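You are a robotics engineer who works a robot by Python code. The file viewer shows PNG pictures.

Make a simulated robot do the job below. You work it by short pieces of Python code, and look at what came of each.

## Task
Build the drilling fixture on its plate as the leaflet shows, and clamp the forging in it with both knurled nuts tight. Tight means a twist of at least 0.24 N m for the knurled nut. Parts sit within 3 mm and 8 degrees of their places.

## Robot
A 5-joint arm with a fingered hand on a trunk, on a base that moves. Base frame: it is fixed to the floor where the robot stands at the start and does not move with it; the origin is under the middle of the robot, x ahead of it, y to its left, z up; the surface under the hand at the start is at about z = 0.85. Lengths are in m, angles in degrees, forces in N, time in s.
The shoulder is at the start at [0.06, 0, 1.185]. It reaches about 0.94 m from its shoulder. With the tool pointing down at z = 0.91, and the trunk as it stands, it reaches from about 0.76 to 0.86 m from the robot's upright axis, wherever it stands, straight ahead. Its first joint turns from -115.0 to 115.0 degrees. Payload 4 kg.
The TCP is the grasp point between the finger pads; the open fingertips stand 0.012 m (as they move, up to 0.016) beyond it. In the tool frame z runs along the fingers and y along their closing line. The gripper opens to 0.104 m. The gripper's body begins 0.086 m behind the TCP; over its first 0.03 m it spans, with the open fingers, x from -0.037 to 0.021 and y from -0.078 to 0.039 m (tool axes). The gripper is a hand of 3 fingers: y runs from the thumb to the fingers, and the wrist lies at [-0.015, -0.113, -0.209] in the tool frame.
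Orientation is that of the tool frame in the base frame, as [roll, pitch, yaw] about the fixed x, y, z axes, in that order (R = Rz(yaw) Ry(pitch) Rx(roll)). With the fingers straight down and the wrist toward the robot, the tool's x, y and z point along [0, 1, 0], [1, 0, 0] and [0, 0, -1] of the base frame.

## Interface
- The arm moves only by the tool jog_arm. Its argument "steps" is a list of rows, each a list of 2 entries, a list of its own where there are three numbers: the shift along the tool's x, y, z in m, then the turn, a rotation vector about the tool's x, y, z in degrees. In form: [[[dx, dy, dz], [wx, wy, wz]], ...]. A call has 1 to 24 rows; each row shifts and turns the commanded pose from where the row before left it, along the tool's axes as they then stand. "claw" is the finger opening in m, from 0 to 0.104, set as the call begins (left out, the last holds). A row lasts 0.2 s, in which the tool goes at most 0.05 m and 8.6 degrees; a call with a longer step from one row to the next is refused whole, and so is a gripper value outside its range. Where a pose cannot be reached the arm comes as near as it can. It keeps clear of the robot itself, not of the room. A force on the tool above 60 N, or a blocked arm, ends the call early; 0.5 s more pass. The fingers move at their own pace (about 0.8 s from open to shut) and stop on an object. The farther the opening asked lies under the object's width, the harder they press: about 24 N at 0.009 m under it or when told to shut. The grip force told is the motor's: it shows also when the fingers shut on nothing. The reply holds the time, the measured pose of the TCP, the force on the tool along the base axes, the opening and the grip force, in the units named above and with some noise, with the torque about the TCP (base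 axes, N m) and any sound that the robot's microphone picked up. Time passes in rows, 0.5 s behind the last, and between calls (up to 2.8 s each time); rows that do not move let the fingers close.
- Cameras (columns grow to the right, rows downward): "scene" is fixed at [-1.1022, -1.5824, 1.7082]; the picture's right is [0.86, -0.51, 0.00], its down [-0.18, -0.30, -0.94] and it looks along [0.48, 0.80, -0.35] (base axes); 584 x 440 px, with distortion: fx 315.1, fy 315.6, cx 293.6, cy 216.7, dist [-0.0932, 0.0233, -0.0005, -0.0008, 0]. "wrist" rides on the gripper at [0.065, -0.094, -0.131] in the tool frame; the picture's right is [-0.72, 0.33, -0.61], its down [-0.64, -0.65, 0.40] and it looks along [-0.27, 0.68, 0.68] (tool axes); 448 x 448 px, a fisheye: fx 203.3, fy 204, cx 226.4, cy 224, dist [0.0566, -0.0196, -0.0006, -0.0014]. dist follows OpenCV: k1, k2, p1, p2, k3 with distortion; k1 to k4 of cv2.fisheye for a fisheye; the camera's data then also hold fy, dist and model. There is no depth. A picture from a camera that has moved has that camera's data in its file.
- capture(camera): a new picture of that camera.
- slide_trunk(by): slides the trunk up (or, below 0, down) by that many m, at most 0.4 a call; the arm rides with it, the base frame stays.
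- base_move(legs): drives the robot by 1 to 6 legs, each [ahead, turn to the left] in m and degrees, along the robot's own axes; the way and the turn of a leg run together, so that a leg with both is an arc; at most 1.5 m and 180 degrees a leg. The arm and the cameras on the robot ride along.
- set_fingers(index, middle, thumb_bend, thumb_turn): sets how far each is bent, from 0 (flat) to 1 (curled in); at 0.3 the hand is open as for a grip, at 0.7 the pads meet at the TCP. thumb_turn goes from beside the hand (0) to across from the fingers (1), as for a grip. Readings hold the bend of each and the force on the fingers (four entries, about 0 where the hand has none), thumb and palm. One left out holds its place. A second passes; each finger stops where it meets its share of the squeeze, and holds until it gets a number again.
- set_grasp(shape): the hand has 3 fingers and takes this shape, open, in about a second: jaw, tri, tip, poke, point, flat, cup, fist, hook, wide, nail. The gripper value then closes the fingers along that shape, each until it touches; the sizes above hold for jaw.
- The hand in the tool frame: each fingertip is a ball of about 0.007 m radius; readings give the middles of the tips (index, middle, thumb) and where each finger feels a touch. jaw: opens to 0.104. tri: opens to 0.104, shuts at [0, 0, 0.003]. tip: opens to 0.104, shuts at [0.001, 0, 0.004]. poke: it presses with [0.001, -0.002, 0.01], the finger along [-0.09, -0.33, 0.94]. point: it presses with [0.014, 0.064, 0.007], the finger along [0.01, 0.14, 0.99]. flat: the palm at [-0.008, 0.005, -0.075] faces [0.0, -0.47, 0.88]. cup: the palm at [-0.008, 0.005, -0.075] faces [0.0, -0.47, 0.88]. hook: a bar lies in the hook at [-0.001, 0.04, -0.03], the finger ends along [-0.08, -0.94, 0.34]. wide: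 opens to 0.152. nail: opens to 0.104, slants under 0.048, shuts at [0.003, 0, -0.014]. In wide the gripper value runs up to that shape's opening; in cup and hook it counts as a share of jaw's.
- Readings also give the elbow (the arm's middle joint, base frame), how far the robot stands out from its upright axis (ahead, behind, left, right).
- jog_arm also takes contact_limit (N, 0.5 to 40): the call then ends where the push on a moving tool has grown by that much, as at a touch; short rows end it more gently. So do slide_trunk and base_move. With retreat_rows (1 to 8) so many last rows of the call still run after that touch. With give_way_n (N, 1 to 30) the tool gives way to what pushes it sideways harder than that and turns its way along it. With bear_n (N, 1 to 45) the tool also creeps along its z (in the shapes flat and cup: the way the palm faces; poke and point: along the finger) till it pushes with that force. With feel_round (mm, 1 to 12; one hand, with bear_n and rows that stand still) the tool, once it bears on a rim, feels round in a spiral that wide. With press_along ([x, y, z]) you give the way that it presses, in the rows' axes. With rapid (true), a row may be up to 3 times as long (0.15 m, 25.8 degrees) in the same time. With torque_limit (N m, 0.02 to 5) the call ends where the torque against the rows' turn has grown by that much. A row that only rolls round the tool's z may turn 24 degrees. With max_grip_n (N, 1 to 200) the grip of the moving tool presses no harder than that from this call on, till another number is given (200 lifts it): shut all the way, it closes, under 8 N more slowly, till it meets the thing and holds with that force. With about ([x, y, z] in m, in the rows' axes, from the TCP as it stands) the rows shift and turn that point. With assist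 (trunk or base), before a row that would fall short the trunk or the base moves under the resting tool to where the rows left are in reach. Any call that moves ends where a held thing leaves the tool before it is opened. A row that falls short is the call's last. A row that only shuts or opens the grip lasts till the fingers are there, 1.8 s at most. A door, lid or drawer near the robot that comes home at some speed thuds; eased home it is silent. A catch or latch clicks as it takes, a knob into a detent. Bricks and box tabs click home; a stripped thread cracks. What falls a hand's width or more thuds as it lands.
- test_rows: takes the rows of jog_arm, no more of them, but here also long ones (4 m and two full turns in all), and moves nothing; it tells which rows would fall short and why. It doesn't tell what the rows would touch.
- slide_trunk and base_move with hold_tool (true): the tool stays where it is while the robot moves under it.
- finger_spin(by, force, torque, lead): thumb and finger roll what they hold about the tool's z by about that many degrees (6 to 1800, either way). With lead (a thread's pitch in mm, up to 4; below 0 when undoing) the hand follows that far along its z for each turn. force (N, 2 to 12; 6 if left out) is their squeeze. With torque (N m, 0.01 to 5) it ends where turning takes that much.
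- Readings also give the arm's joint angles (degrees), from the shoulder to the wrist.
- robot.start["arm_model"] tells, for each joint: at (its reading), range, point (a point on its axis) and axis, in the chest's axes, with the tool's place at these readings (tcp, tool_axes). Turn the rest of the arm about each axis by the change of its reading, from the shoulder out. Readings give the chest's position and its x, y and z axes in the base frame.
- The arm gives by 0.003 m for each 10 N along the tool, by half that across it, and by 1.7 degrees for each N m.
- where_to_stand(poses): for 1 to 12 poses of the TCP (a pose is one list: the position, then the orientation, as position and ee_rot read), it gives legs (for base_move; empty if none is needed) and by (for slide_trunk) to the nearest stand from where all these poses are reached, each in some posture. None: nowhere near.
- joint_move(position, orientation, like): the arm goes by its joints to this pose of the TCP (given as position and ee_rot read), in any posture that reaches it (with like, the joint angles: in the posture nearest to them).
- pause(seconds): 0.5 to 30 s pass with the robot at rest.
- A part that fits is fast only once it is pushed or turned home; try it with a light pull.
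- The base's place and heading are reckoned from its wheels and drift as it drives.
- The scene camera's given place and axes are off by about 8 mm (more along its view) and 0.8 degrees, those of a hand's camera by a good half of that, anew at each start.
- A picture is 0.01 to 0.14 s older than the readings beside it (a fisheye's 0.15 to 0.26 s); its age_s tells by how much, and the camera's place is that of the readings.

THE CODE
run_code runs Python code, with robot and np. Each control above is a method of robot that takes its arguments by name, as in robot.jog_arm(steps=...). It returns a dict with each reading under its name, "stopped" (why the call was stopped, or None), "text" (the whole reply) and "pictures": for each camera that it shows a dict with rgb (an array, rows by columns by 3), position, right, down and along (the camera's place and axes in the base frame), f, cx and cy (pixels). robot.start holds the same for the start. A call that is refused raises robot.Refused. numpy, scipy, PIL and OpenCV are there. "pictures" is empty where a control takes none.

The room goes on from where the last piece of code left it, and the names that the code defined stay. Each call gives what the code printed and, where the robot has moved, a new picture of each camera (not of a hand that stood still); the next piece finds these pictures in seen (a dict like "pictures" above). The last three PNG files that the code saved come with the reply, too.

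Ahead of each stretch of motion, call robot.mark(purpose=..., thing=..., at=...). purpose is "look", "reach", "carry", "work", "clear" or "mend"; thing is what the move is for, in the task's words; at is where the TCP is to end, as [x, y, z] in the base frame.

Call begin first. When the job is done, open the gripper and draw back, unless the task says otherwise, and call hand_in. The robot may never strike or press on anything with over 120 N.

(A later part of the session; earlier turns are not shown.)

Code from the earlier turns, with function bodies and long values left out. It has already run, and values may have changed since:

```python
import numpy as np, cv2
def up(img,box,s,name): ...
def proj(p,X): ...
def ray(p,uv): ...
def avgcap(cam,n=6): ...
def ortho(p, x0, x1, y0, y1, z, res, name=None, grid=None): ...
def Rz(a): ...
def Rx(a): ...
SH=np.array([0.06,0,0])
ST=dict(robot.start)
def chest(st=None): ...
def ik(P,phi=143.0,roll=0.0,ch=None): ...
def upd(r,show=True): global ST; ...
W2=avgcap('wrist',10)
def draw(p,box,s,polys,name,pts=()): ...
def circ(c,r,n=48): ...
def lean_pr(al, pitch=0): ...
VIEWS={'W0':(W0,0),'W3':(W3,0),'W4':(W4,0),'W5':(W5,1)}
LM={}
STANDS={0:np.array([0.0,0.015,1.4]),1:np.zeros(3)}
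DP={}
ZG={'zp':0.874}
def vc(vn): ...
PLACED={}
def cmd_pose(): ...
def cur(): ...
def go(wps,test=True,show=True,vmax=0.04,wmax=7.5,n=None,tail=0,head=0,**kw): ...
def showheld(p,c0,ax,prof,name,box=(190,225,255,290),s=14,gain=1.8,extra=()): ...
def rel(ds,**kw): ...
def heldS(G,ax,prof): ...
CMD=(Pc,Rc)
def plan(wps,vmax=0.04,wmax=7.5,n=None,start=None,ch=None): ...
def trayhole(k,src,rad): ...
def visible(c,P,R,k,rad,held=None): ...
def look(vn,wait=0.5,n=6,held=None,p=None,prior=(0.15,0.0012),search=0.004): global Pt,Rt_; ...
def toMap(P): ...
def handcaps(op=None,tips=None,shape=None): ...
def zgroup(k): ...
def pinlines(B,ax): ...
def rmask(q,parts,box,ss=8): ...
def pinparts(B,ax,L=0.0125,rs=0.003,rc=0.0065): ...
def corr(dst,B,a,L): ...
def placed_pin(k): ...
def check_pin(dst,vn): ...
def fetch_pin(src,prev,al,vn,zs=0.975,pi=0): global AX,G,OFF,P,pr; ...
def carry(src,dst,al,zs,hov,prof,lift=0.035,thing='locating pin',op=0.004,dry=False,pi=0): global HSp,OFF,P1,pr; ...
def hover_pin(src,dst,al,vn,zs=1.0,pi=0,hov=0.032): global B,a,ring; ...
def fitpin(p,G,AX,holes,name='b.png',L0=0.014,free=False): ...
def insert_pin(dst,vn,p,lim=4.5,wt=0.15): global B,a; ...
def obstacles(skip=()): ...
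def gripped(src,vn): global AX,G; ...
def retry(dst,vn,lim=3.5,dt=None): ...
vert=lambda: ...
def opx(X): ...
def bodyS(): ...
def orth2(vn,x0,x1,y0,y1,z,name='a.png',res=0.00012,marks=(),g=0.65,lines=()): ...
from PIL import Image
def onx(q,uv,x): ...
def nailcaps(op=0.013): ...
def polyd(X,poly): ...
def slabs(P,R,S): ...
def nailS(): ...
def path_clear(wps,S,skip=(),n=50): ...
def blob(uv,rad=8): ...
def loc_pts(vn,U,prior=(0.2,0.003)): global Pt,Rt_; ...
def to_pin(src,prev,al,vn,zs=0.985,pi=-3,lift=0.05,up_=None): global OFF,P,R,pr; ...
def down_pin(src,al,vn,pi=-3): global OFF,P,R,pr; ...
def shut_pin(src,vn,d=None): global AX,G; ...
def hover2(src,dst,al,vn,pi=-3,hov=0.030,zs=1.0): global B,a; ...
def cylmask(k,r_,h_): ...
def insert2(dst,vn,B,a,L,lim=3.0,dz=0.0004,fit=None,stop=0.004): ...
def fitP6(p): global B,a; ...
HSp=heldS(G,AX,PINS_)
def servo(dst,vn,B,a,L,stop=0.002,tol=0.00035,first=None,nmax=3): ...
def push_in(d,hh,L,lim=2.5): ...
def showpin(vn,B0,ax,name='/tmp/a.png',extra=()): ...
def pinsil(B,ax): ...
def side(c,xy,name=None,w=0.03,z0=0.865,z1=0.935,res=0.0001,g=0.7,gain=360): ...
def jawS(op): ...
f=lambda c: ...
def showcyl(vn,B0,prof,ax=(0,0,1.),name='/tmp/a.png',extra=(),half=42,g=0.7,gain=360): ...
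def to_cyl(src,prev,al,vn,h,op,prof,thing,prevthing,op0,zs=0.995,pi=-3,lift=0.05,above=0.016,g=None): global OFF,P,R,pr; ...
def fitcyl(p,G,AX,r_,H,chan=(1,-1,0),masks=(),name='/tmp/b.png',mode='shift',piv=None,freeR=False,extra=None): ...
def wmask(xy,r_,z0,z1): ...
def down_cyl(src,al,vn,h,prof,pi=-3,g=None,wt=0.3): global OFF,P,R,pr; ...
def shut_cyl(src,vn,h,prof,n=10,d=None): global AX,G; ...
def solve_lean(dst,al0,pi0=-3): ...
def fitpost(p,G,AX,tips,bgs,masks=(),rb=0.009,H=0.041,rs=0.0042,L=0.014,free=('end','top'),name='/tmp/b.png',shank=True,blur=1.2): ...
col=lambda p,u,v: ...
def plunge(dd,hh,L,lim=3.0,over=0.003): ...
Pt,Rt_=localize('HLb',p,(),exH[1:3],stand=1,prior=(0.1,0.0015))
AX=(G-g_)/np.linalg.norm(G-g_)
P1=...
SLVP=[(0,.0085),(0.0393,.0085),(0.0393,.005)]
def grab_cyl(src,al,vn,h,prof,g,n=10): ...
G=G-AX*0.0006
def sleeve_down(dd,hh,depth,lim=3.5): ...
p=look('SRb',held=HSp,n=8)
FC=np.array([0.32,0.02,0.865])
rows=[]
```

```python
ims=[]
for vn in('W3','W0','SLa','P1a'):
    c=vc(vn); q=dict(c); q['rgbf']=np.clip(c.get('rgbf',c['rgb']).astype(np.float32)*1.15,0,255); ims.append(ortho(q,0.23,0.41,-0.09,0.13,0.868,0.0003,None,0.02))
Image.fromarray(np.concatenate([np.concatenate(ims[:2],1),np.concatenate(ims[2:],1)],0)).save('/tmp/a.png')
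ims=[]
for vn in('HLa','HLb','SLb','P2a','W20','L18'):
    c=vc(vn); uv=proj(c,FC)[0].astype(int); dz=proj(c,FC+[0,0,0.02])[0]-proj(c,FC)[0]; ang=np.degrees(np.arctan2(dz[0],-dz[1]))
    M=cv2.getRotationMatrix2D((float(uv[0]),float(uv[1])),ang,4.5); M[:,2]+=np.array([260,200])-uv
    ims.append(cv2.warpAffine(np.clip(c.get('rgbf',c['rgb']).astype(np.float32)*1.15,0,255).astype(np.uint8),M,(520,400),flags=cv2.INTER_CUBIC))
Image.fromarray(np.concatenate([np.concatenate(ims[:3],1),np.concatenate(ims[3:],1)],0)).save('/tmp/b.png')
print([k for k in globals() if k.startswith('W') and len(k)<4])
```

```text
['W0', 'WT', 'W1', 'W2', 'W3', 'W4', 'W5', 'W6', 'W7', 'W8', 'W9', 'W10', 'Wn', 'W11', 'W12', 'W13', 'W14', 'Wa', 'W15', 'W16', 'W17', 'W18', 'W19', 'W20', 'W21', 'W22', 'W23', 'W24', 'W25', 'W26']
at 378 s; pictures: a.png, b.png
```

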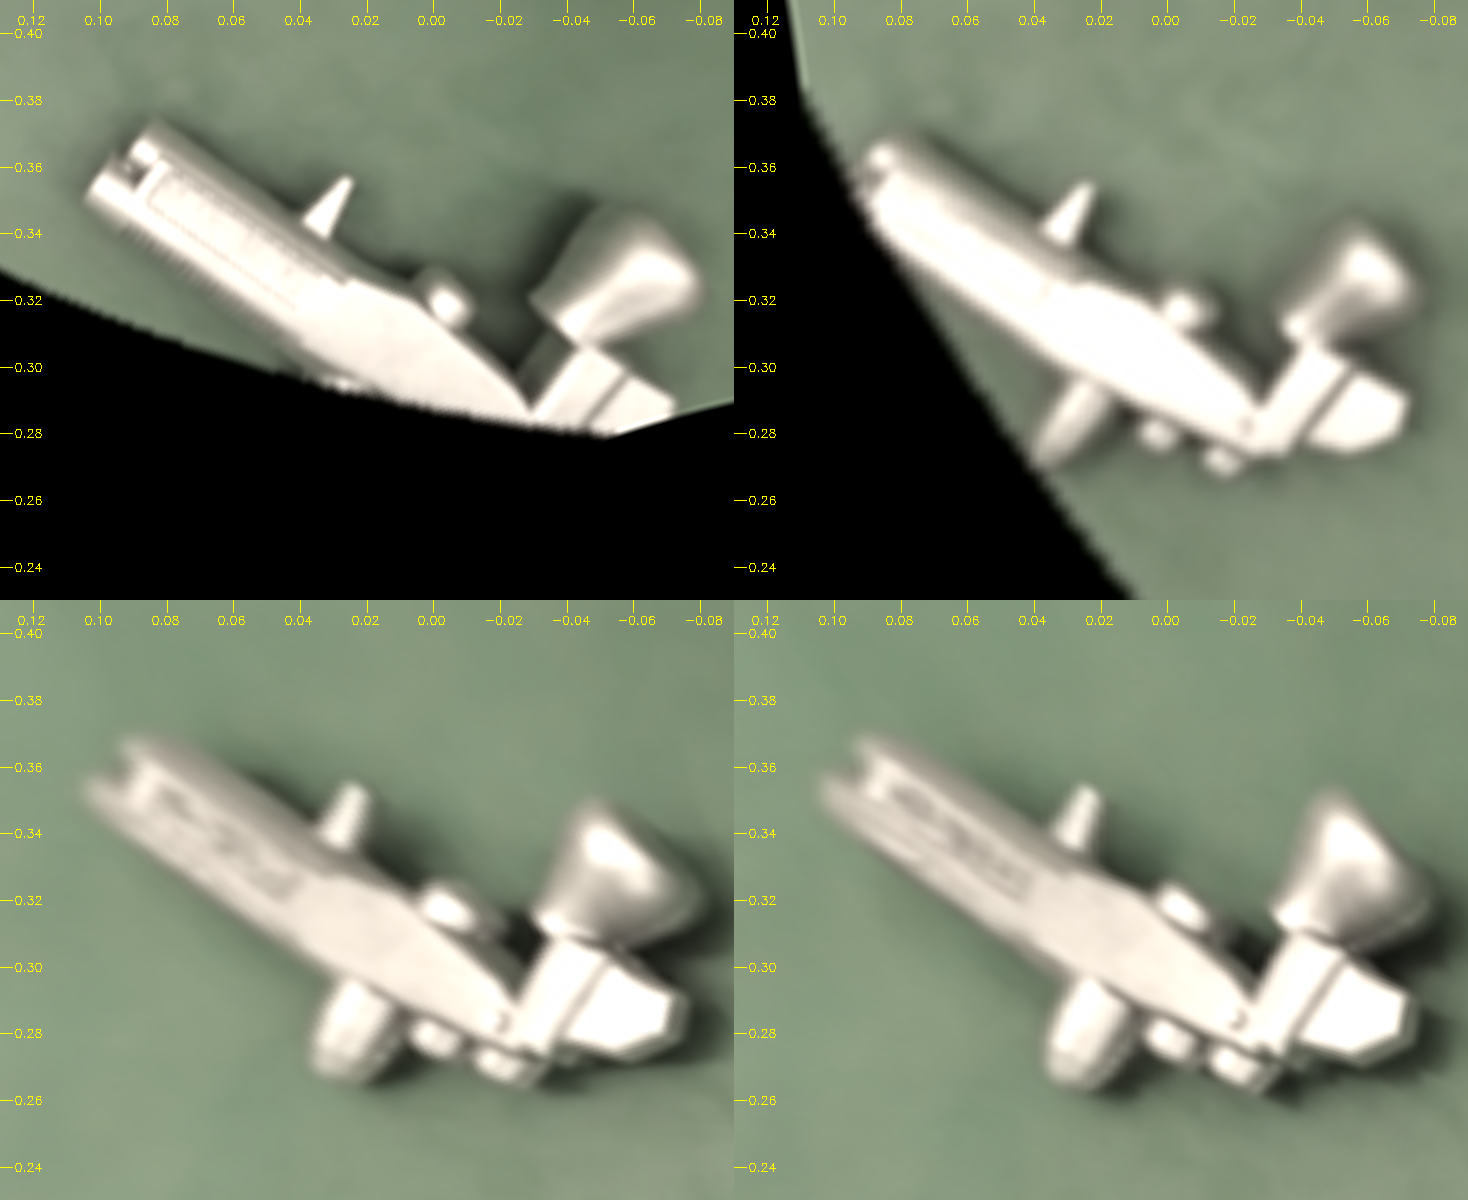

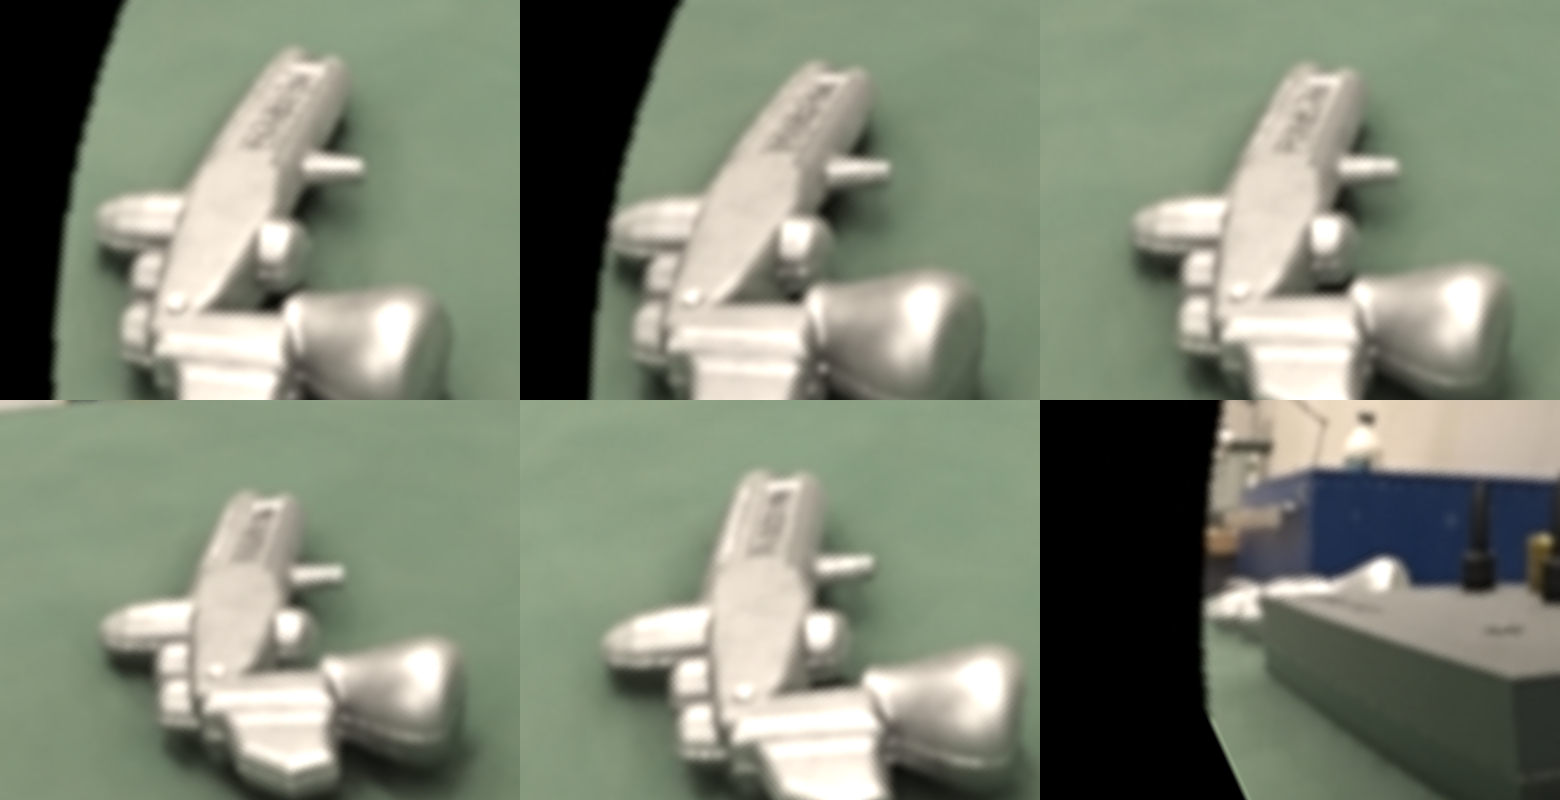

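```python
Image.fromarray(W2['rgb']).resize((896,896),Image.LANCZOS).save('/tmp/a.png')
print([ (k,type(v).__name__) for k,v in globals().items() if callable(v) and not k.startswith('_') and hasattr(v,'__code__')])
```

```text
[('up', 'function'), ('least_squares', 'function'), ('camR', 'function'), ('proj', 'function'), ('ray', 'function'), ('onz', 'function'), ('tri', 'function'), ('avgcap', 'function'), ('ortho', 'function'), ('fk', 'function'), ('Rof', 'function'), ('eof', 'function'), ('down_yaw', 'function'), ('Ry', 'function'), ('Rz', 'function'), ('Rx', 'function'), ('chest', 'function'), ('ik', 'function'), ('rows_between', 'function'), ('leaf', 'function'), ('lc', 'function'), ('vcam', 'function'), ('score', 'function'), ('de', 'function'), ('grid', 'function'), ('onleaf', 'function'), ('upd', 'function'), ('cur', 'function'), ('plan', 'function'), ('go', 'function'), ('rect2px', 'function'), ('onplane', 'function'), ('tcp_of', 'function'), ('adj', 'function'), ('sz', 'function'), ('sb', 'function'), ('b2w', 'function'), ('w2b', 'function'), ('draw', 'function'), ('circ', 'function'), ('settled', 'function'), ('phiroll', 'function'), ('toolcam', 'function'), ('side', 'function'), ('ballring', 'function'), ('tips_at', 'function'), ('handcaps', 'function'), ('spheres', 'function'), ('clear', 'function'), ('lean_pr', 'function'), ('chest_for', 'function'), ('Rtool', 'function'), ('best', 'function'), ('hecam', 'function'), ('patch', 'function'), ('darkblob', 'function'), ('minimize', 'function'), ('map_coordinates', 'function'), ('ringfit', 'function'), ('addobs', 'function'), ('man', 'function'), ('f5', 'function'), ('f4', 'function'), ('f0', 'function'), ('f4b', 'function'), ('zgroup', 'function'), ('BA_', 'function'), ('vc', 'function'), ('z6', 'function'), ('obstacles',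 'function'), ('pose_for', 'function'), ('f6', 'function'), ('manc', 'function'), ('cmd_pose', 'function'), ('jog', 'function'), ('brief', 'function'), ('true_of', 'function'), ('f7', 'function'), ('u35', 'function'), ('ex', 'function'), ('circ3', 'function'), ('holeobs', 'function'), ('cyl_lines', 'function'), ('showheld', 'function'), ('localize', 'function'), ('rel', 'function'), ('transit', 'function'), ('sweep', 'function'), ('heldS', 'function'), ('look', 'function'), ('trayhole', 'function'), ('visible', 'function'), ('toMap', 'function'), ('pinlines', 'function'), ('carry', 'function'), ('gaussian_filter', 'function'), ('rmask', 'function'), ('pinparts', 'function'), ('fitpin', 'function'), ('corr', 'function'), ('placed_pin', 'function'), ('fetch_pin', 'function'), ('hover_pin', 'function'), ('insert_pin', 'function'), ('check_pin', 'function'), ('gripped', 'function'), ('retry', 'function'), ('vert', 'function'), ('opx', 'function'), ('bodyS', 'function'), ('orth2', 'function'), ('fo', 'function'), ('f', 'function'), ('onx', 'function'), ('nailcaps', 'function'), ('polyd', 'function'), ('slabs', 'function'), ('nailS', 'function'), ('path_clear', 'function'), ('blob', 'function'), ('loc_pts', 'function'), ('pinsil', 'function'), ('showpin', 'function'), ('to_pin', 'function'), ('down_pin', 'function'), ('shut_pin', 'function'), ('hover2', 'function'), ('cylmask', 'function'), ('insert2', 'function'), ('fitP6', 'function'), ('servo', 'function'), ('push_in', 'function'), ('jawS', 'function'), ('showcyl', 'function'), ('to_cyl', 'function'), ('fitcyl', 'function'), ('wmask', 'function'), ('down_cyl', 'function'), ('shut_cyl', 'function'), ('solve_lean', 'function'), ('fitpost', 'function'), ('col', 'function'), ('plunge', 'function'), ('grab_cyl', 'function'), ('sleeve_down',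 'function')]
at 378 s; pictures: a.png
```

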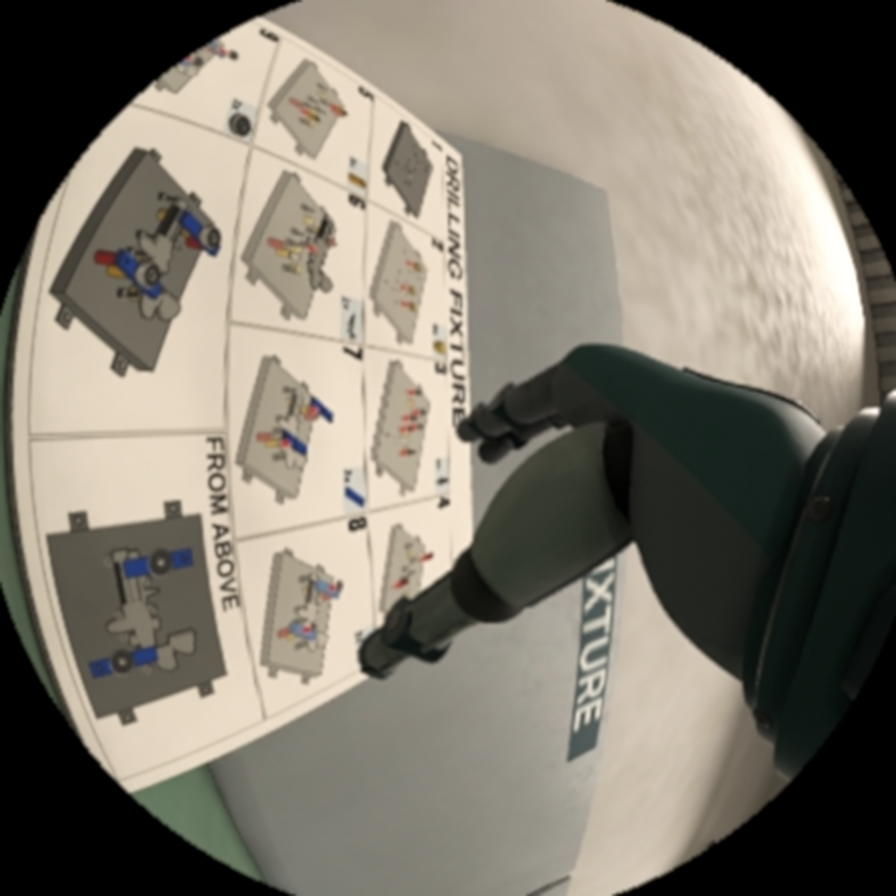

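```python
cs=np.array([(197.5,513),(226.5,675),(96,718),(47.5,535)])/2-0.25
rs=ray(W2,cs); n_=rs.mean(0); n_/=np.linalg.norm(n_); e1=np.cross(n_,[0,0,1]); e1/=np.linalg.norm(e1); e2=np.cross(n_,e1)
pl2=lambda r_:np.c_[r_@e1/(r_@n_),r_@e2/(r_@n_)]
# plate frame: d away from the robot, l to the left, origin at the plate's middle
PC=np.mean([LM[k][:2] for k in('cTL','cTR','cBR','cBL')],0); v=LM['cTL']-LM['cTR']+LM['cBL']-LM['cBR']; PA=np.degrees(np.arctan2(v[1],v[0]))-90; print(PC,PA)
RP=Rz(PA)[:2,:2]; w2p=lambda X:(np.asarray(X)[...,:2]-PC)@RP; p2w=lambda Y:np.asarray(Y)@RP.T+PC
for k in('A','B','C','P1','P2','P3','P4','P5','P6','SLt','SRt','HL','HR','cTL','cTR','cBR','cBL'): print(k,(w2p(LM[k])*1e3).round(1))
Hm=cv2.getPerspectiveTransform(np.float32([w2p(LM[k]) for k in('cTL','cTR','cBR','cBL')]),np.float32(pl2(rs)))
RES=0.0002; D_,L_=np.meshgrid(np.arange(0.1,-0.1,-RES),np.arange(0.125,-0.125,-RES),indexing='ij')
def leafplan():
    h=np.stack([D_.ravel(),L_.ravel(),np.ones(D_.size)],1)@Hm.T; h=h[:,:2]/h[:,2:]; uv=proj(W2,W2['position']+n_+h[:,:1]*e1+h[:,1:]*e2).astype(np.float32)
    return cv2.remap(np.clip(W2.get('rgbf',W2['rgb']).astype(np.float32)*1.5,0,255),uv[:,0].reshape(D_.shape),uv[:,1].reshape(D_.shape),cv2.INTER_CUBIC).clip(0,255).astype(np.uint8)
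pp_=lambda Y:(int(round((0.125-Y[1])/RES)),int(round((0.1-Y[0])/RES)))
def fixt(im):
    im=np.ascontiguousarray(im)
    for k,r_,c_ in [(k,0.01,(255,200,0)) for k in 'ABC']+[('P%d'%i,0.0035,(255,0,255)) for i in range(1,7)]+[('SLt',.0085,(255,255,0)),('SRt',.0085,(255,255,0)),('HL',.009,(255,0,0)),('HR',.009,(255,0,0))]:
        cv2.circle(im,pp_(w2p(LM[k])),int(r_/RES),c_,1,cv2.LINE_AA); cv2.putText(im,k,pp_(w2p(LM[k])),0,0.45,c_,1)
    return im
LEAF=leafplan(); Image.fromarray(fixt(LEAF.copy())).save('/tmp/a.png')
```

```text
[ 0.3056 -0.2766] -14.090264110061995
A [-3.9 65.8]
B [ -4.5 -17.5]
C [ 15.8 -56.6]
P1 [-28.   84.8]
P2 [17.7 51. ]
P3 [17.6 10.8]
P4 [-27.7  12.9]
P5 [-28.9 -17.2]
P6 [ -8.2 -72. ]
SLt [41.6 68.9]
SRt [-42.6 -54. ]
HL [75.4 69.4]
HR [-76.5 -54.3]
cTL [108.1 126.8]
cTR [ 106.7 -124.9]
cBR [-106.7 -126.8]
cBL [-108.1  124.9]
at 378 s; pictures: a.png
```

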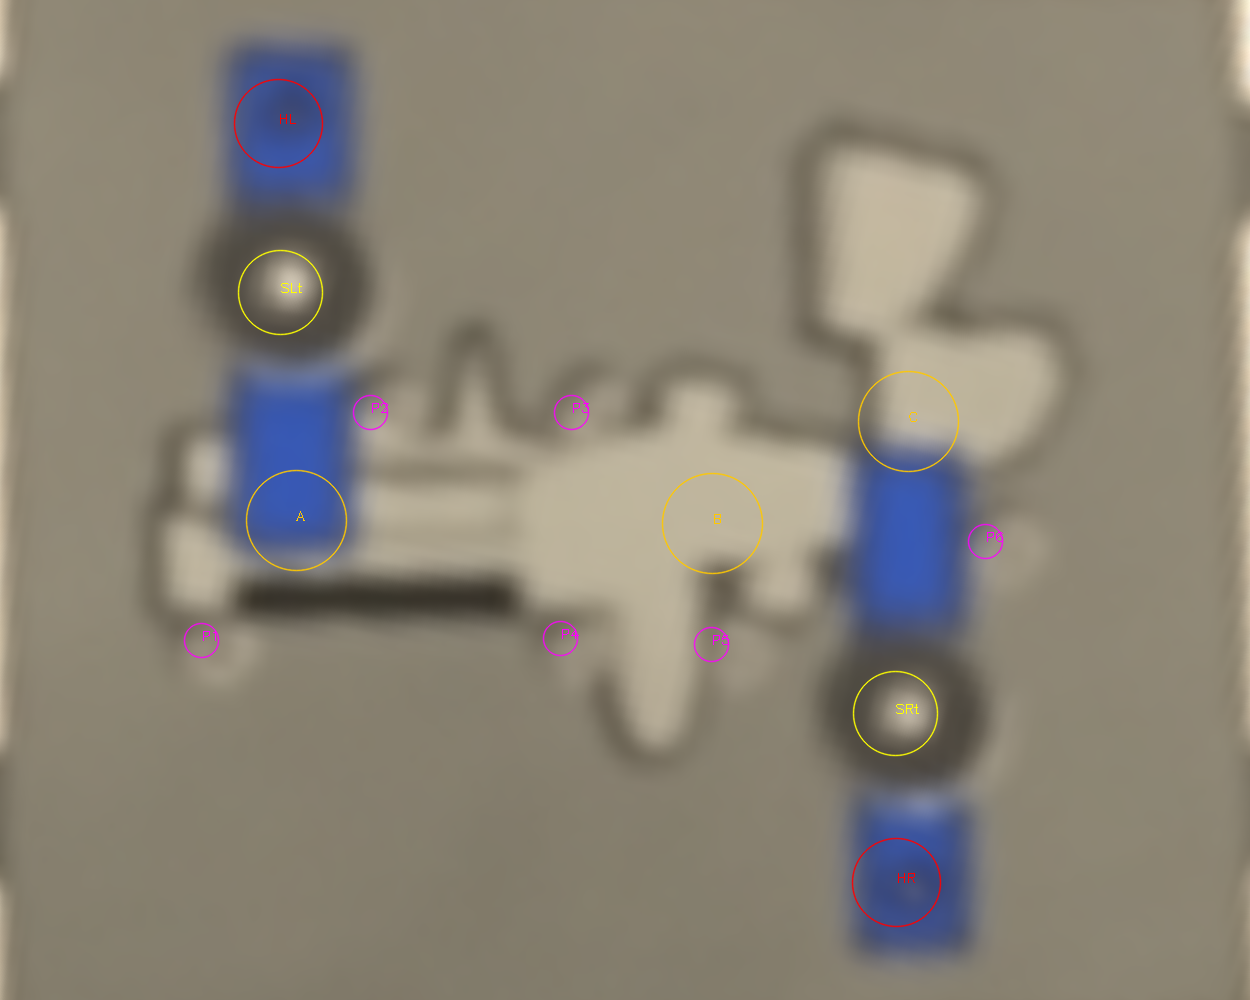

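```python
FP=dict(o=np.array([0.3010,0.0075]),a=-34.9)   # forging frame on the bench: where the plate's origin and d axis go
def f2w(Y,FP=None):
    FP=FP or globals()['FP']; return np.asarray(Y)@Rz(FP['a'])[:2,:2].T+FP['o']
def fplan(c,z,FP=None,gain=1.0,g=1.0):
    X=f2w(np.stack([D_.ravel(),L_.ravel()],1),FP); uv=proj(c,np.c_[X,np.full(len(X),z)]).astype(np.float32)
    return cv2.remap(np.clip((c.get('rgbf',c['rgb']).astype(np.float32)/255)**g*255*gain,0,255),uv[:,0].reshape(D_.shape),uv[:,1].reshape(D_.shape),cv2.INTER_CUBIC).clip(0,255).astype(np.uint8)
gl=LEAF.astype(float); m=((gl[...,0]>150)&(gl[...,2]<190)).astype(np.uint8); cn,_=cv2.findContours(m,cv2.RETR_EXTERNAL,cv2.CHAIN_APPROX_NONE); cn=[c_+np.array([-8,4]) for c_ in cn if 3000<cv2.contourArea(c_) and 100<c_[:,0,0].mean()<1150]
ims=[]
for vn in('W3','W0'):
    im=fixt(fplan(vc(vn),0.863)); cv2.drawContours(im,cn,-1,(0,0,255),1); ims.append(im[80:800])
Image.fromarray(np.concatenate(ims,0)).save('/tmp/a.png')
```

```text
at 378 s; pictures: a.png
```

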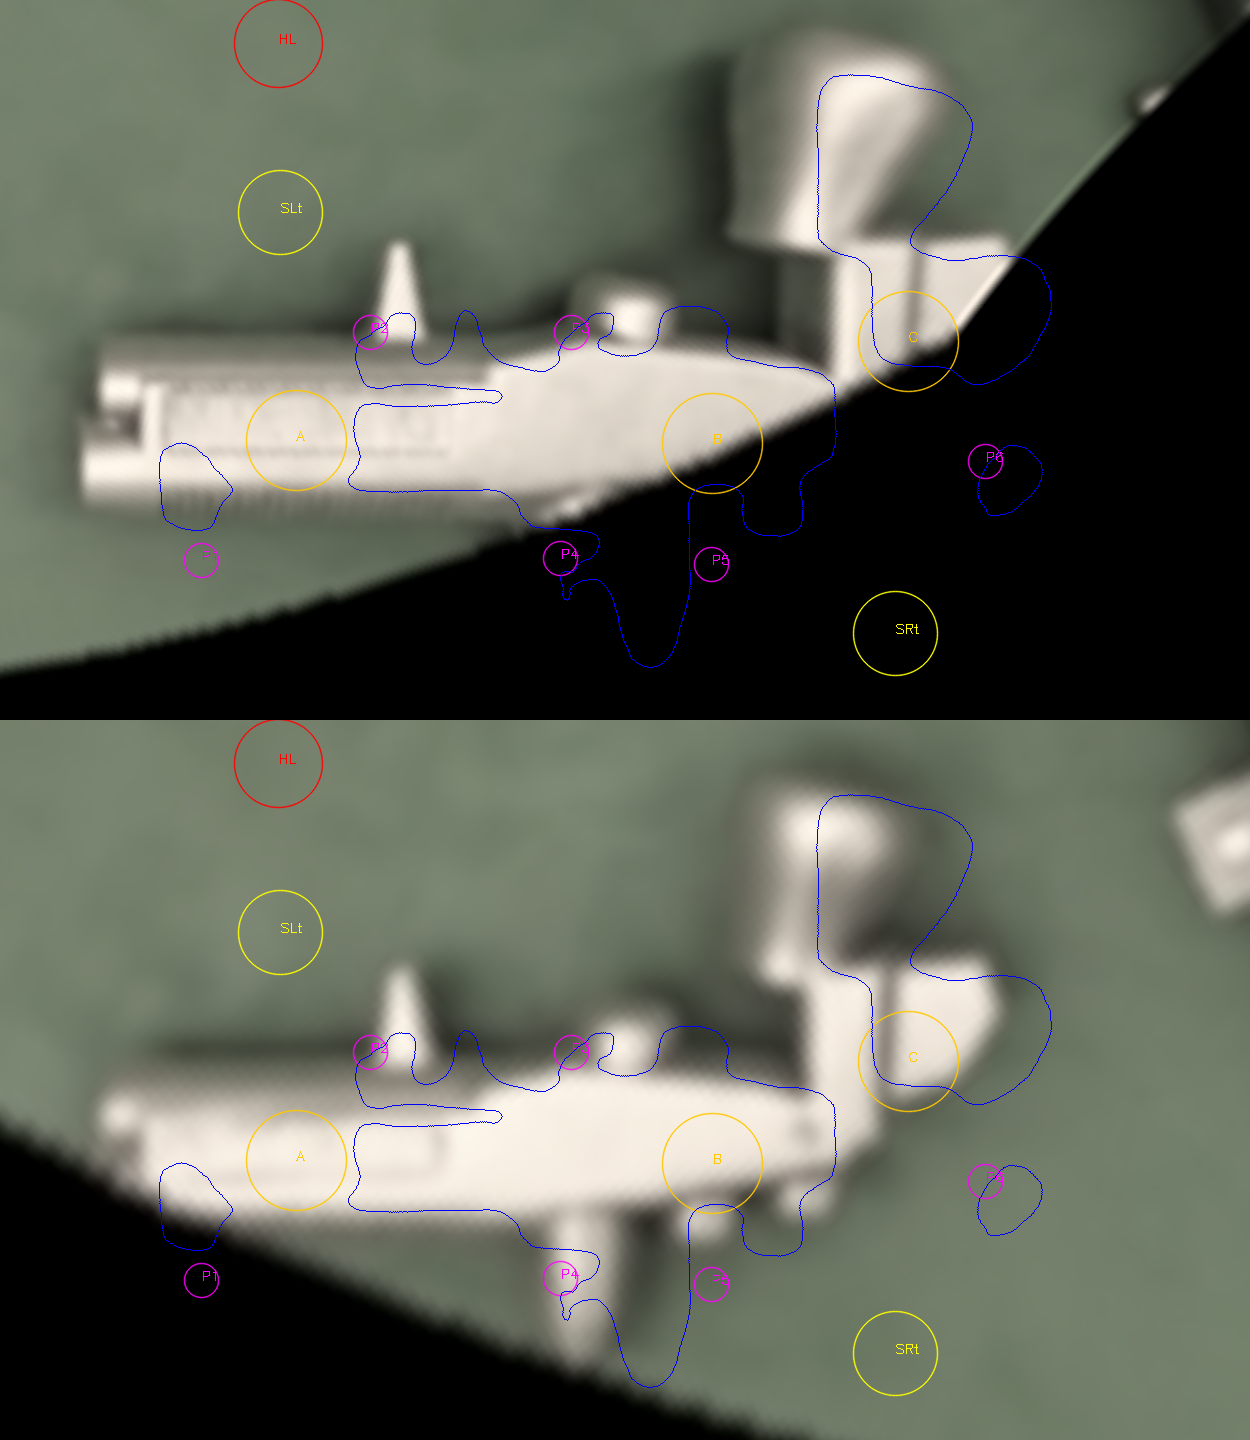

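```python
FP['o']=f2w([0.0035,0.013]); print(FP)
ims=[]
for vn,z in(('W3',0.862),('W0',0.862)):
    im=fixt(fplan(vc(vn),z,gain=1.25,g=0.8)); cv2.drawContours(im,cn,-1,(0,0,255),1); ims.append(im[80:800])
Image.fromarray(np.concatenate(ims,0)).save('/tmp/a.png')
ims=[]
for vn,z in(('P1a',0.873),('HLa',0.873)):
    im=fixt(fplan(vc(vn),z,gain=1.1,g=0.9)); ims.append(im[80:800])
Image.fromarray(np.concatenate(ims,0)).save('/tmp/b.png')
```

```text
{'o': array([0.3113, 0.0162]), 'a': -34.9}
at 378 s; pictures: a.png, b.png
```

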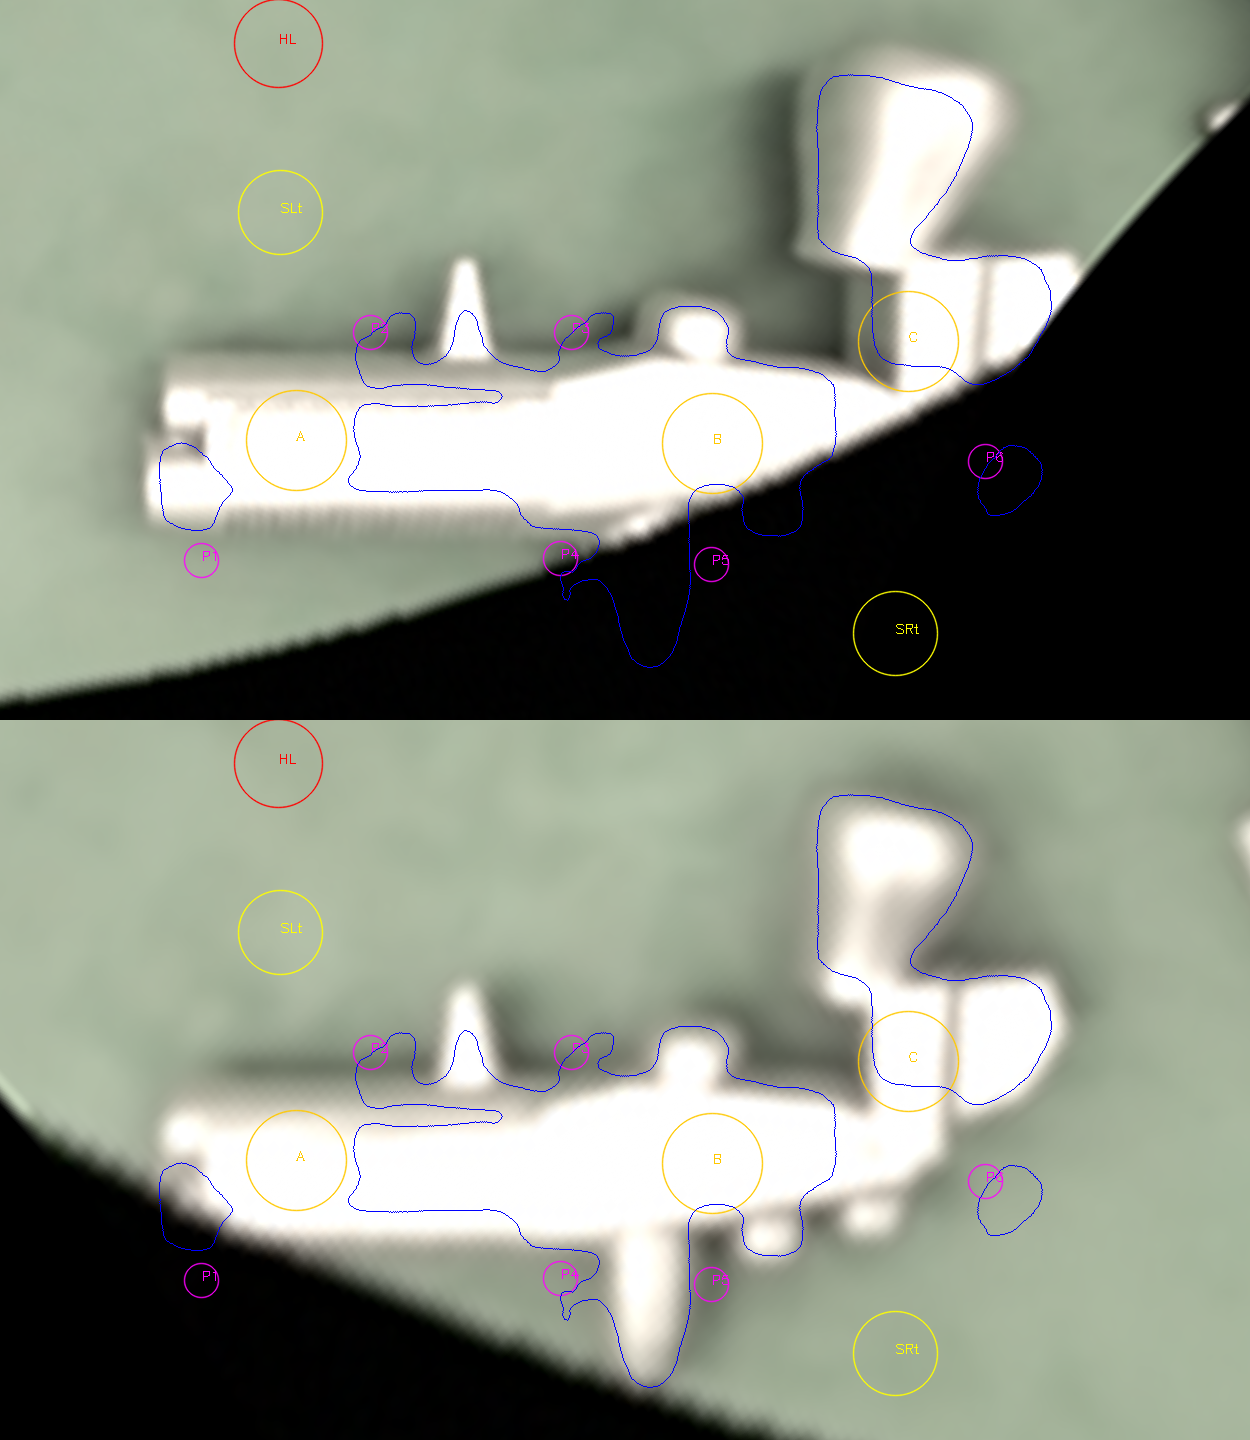

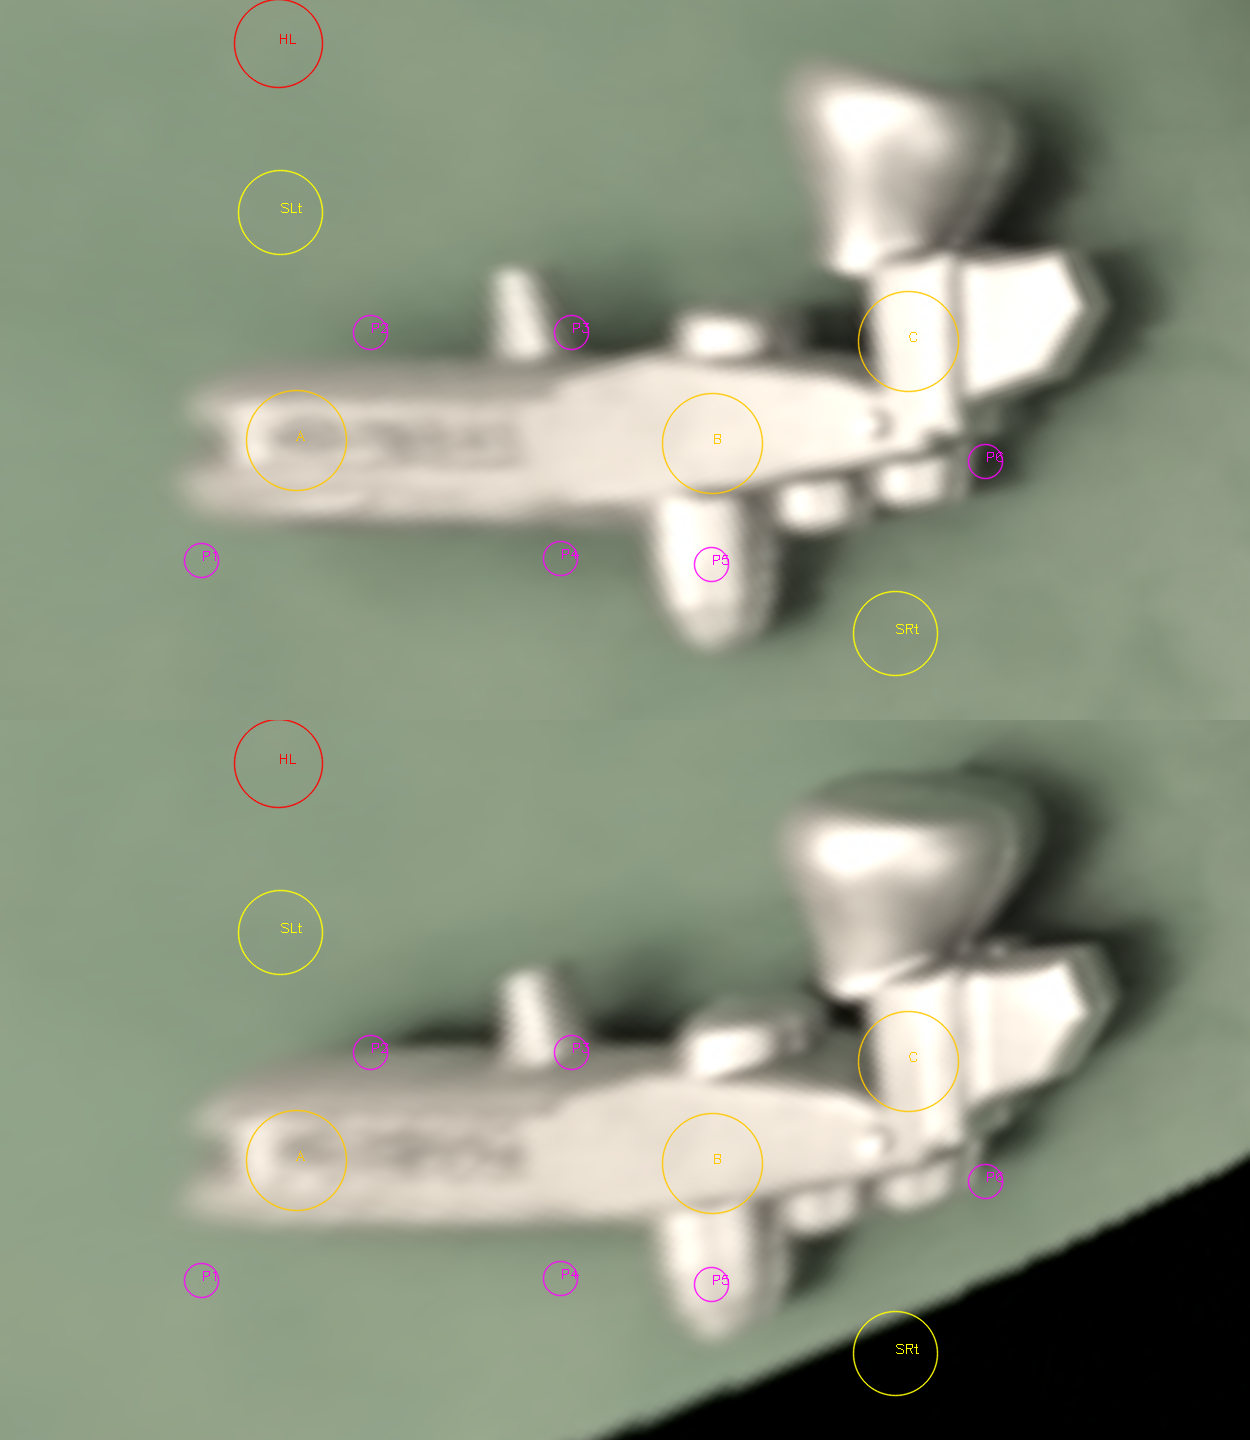

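```python
robot.mark(purpose='clear',thing='sleeve',at=[0.25,-0.32,1.0])
rel([[0,0,0],[0,0,0.001],[0,0,0.008],[0,0,0.016]],claw=0.023,show=False)
c0,C0=chest(); S_=c0+C0@SH; az=np.radians(ST['robot x, y, heading'][2]-104.0); Ph=np.r_[S_[:2]+0.42*np.array([np.cos(az),np.sin(az)]),1.02]; pr=lean_pr(-4,0); print(S_,Ph,ik(Ph,*pr)[0])
Fg=np.r_[f2w([0,-0.022]),0.866]
robot.mark(purpose='reach',thing='forging',at=Fg.tolist())
OFF=np.zeros(3); pr0=np.array(cur()[2:])
go([np.r_[CMD[0][:2],0.985,pr0],np.r_[0.225,-0.5,1.02,(pr0+pr)/2],np.r_[Ph,pr]],vmax=0.045,claw=0.06)
upd(robot.set_grasp(shape='jaw'),False)
p=look('Q0',wait=0,n=6)
```

```text
[-0.2236 -0.4905  1.2851] [ 0.1434 -0.6948  1.02  ] [105.2457  27.9651   0.     139.2913   0.     -24.4466  -6.628 ]
clock: 383.2 | position: [0.1442, -0.695, 1.0197] | ft_force: [0.1, -0.5, 0.1] | torque: [-0.01, 0.02, 0.0] | grip_width: 0.0615 | finger_force: 0.1 | bend: [0.47, 0.93, 0.46, 1.0] | finger forces: [0.0, 0.1, 0.0, 0.1, 0.0, 0.0] | fingertips: [[0.0004, 0.0375, 0.0036], [-0.009, -0.0034, -0.0472], [-0.0003, -0.0384, 0.0034]] | rot [179.8, 3.9, 64.7] | cmd [ 0.1434 -0.6948  1.02  ]
Q0 res {'w0': 0.03, 'w1': 0.16, 'tr1': 0.18, 'tr2': 0.08, 'tq0': 0.05, 'tq1': 0.13, 'tq2': 0.16, 'tq3': 0.17, 'tr0': 0.09, 'tq4': 0.17, 'tq5': 0.12} [ 0.03 -0.08 -0.12] [-1.3 -0.3  2.2]
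true [ 0.1431 -0.6951  1.0208] OFF [-0.3 -0.2  0.8] F [-0.1, 0.2, 0.2]
at 384 s; pictures: scene, wrist
```

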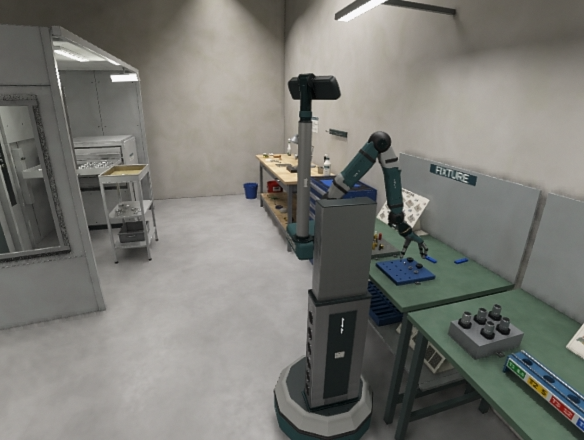

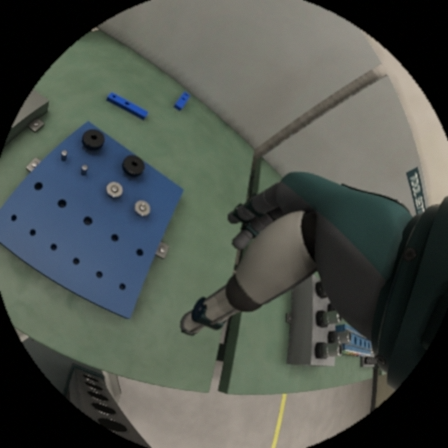

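```python
r=upd(robot.base_move(legs=[[0.15,5.5],[0.555,-3.5]])); CMD=cmd_pose()
upd(robot.pause(seconds=0.5),False); p=avgcap('wrist',14); VIEWS['F0']=(p,2); DP['F0']=np.zeros(6); STANDS[2]=np.zeros(3)
Image.fromarray(p['rgb']).resize((1120,1120),Image.LANCZOS).save('/tmp/a.png')
```

```text
clock: 388.5
position: [0.2847, 0.0043, 1.0194]
ee_rot: [179.8, 3.9, 68.1]
ft_force: [0.2, -0.3, 0.0]
torque: [-0.01, -0.01, 0.03]
grip_width: 0.1031
finger_force: 0.0
shape: jaw
bend: [0.32, 0.3, 0.33, 0.97]
finger forces: [0.0, 0.1, 0.0, 0.1, 0.0, 0.0]
fingertips: [[0.0062, 0.0542, 0.0044], [-0.011, 0.0583, 0.0036], [0.0, -0.0595, 0.0019]]
joint angles: [105.1, 27.9, 0.0, 139.4, 0.0, -24.7, -6.5]
elbow: [0.0728, 0.098, 1.569]
trunk travel left (down, up): [-0.798, 0.192]
robot x, y, heading: [-0.1068, 0.1303, 78.0]
stands out: [0.286, 0.286, 0.326, 0.483]
chest position: [-0.1059, 0.1275, 1.2867]
chest axes: [[0.2072, 0.9783, -0.0004], [-0.9783, 0.2072, 0.0001], [0.0001, 0.0004, 1.0]]
at 389 s; pictures: scene, wrist, a.png
```

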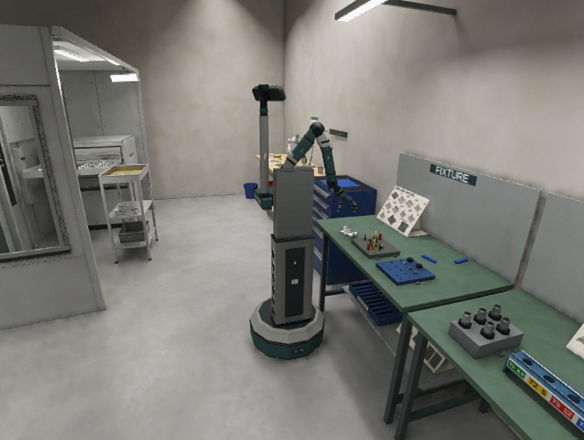

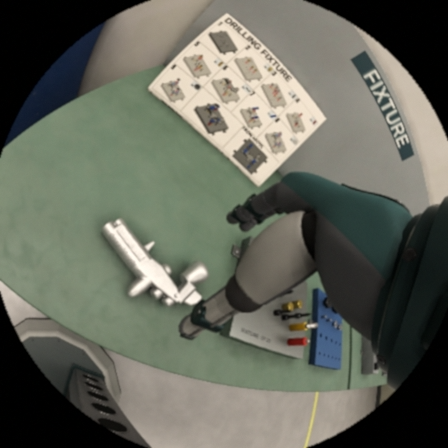

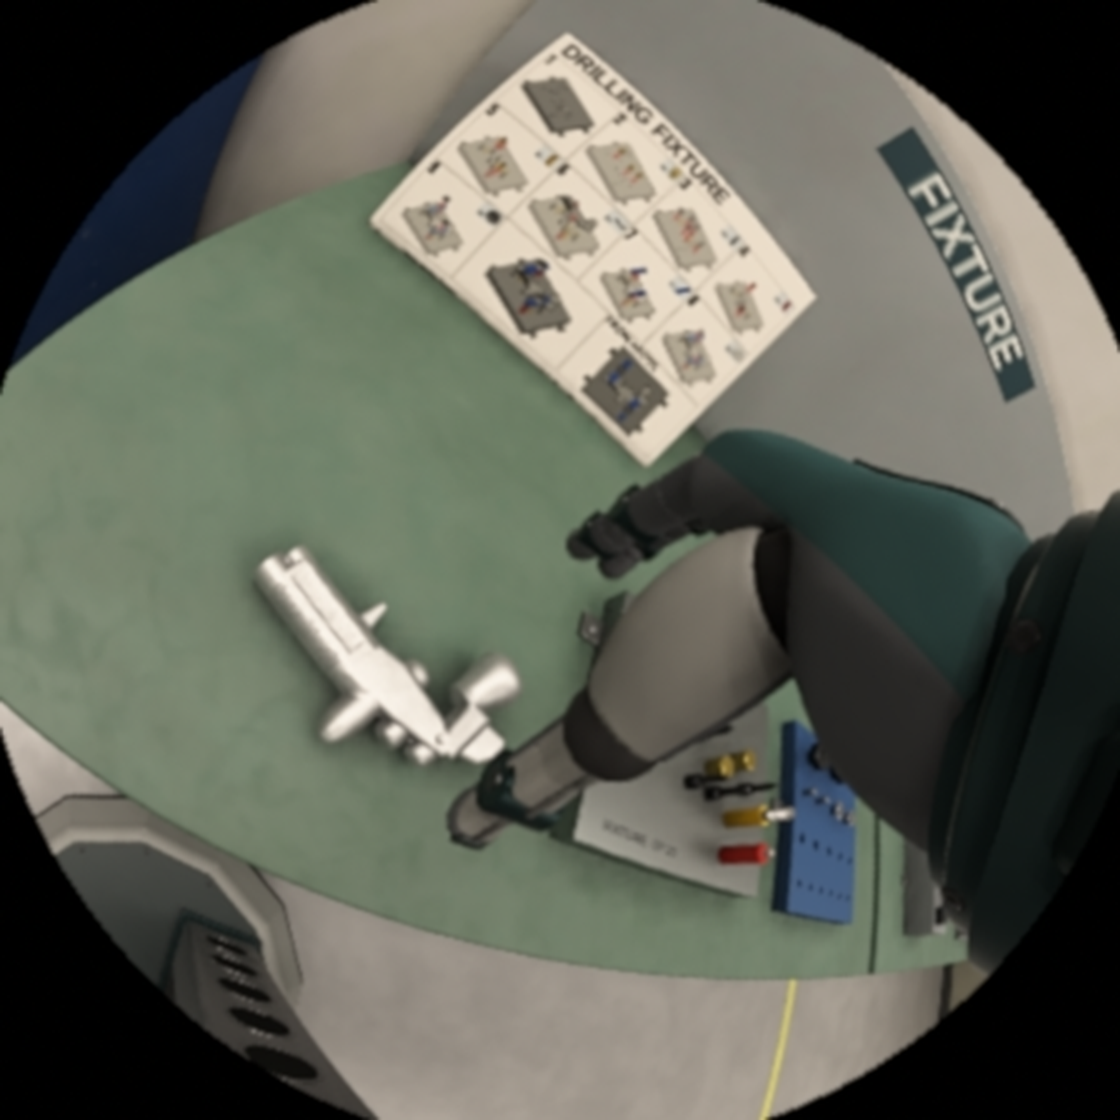

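```python
STAND=2
def showmap(vn,box,s,name='/tmp/a.png',gain=1.3):
    c=vc(vn); q=dict(c); q['rgb']=np.clip(c['rgbf']*gain,0,255).astype(np.uint8); pl=[]
    for ks in(('cBL','cBR','cTR','cTL','cBL'),('tBL','tBR','tTR','tTL','tBL')): pl.append((np.concatenate([np.linspace(LM[a_],LM[b_],12) for a_,b_ in zip(ks,ks[1:])]),(255,255,0)))
    for k in('HL','HR'): pl+=[(circ(LM[k]+[0,0,z],0.009),(0,255,255)) for z in(0,0.041)]
    for k in('RA','RB','RC'): pl.append((circ(LM[k],0.0102),(0,255,255)))
    for k in('slL','slR'): pl+=[(circ(LM[k]+[0,0,z],0.0085),(0,255,255)) for z in(0,0.0393)]
    for k in('SLt','SRt'): pl.append((circ(LM[k],0.004),(255,0,255)))
    for k in('tr0','tr1','tr2','tq0','tq1','tq2','tq3','tq4','tq5'): pl.append((circ(LM[k],0.004),(255,0,0)))
    draw(q,box,s,pl,name)
showmap('F0',(220,270,350,380),9); up(np.clip(p['rgbf']*1.3,0,255).astype(np.uint8),(220,270,350,380),9,'/tmp/b.png')
```

```text
at 389 s; pictures: a.png, b.png
```

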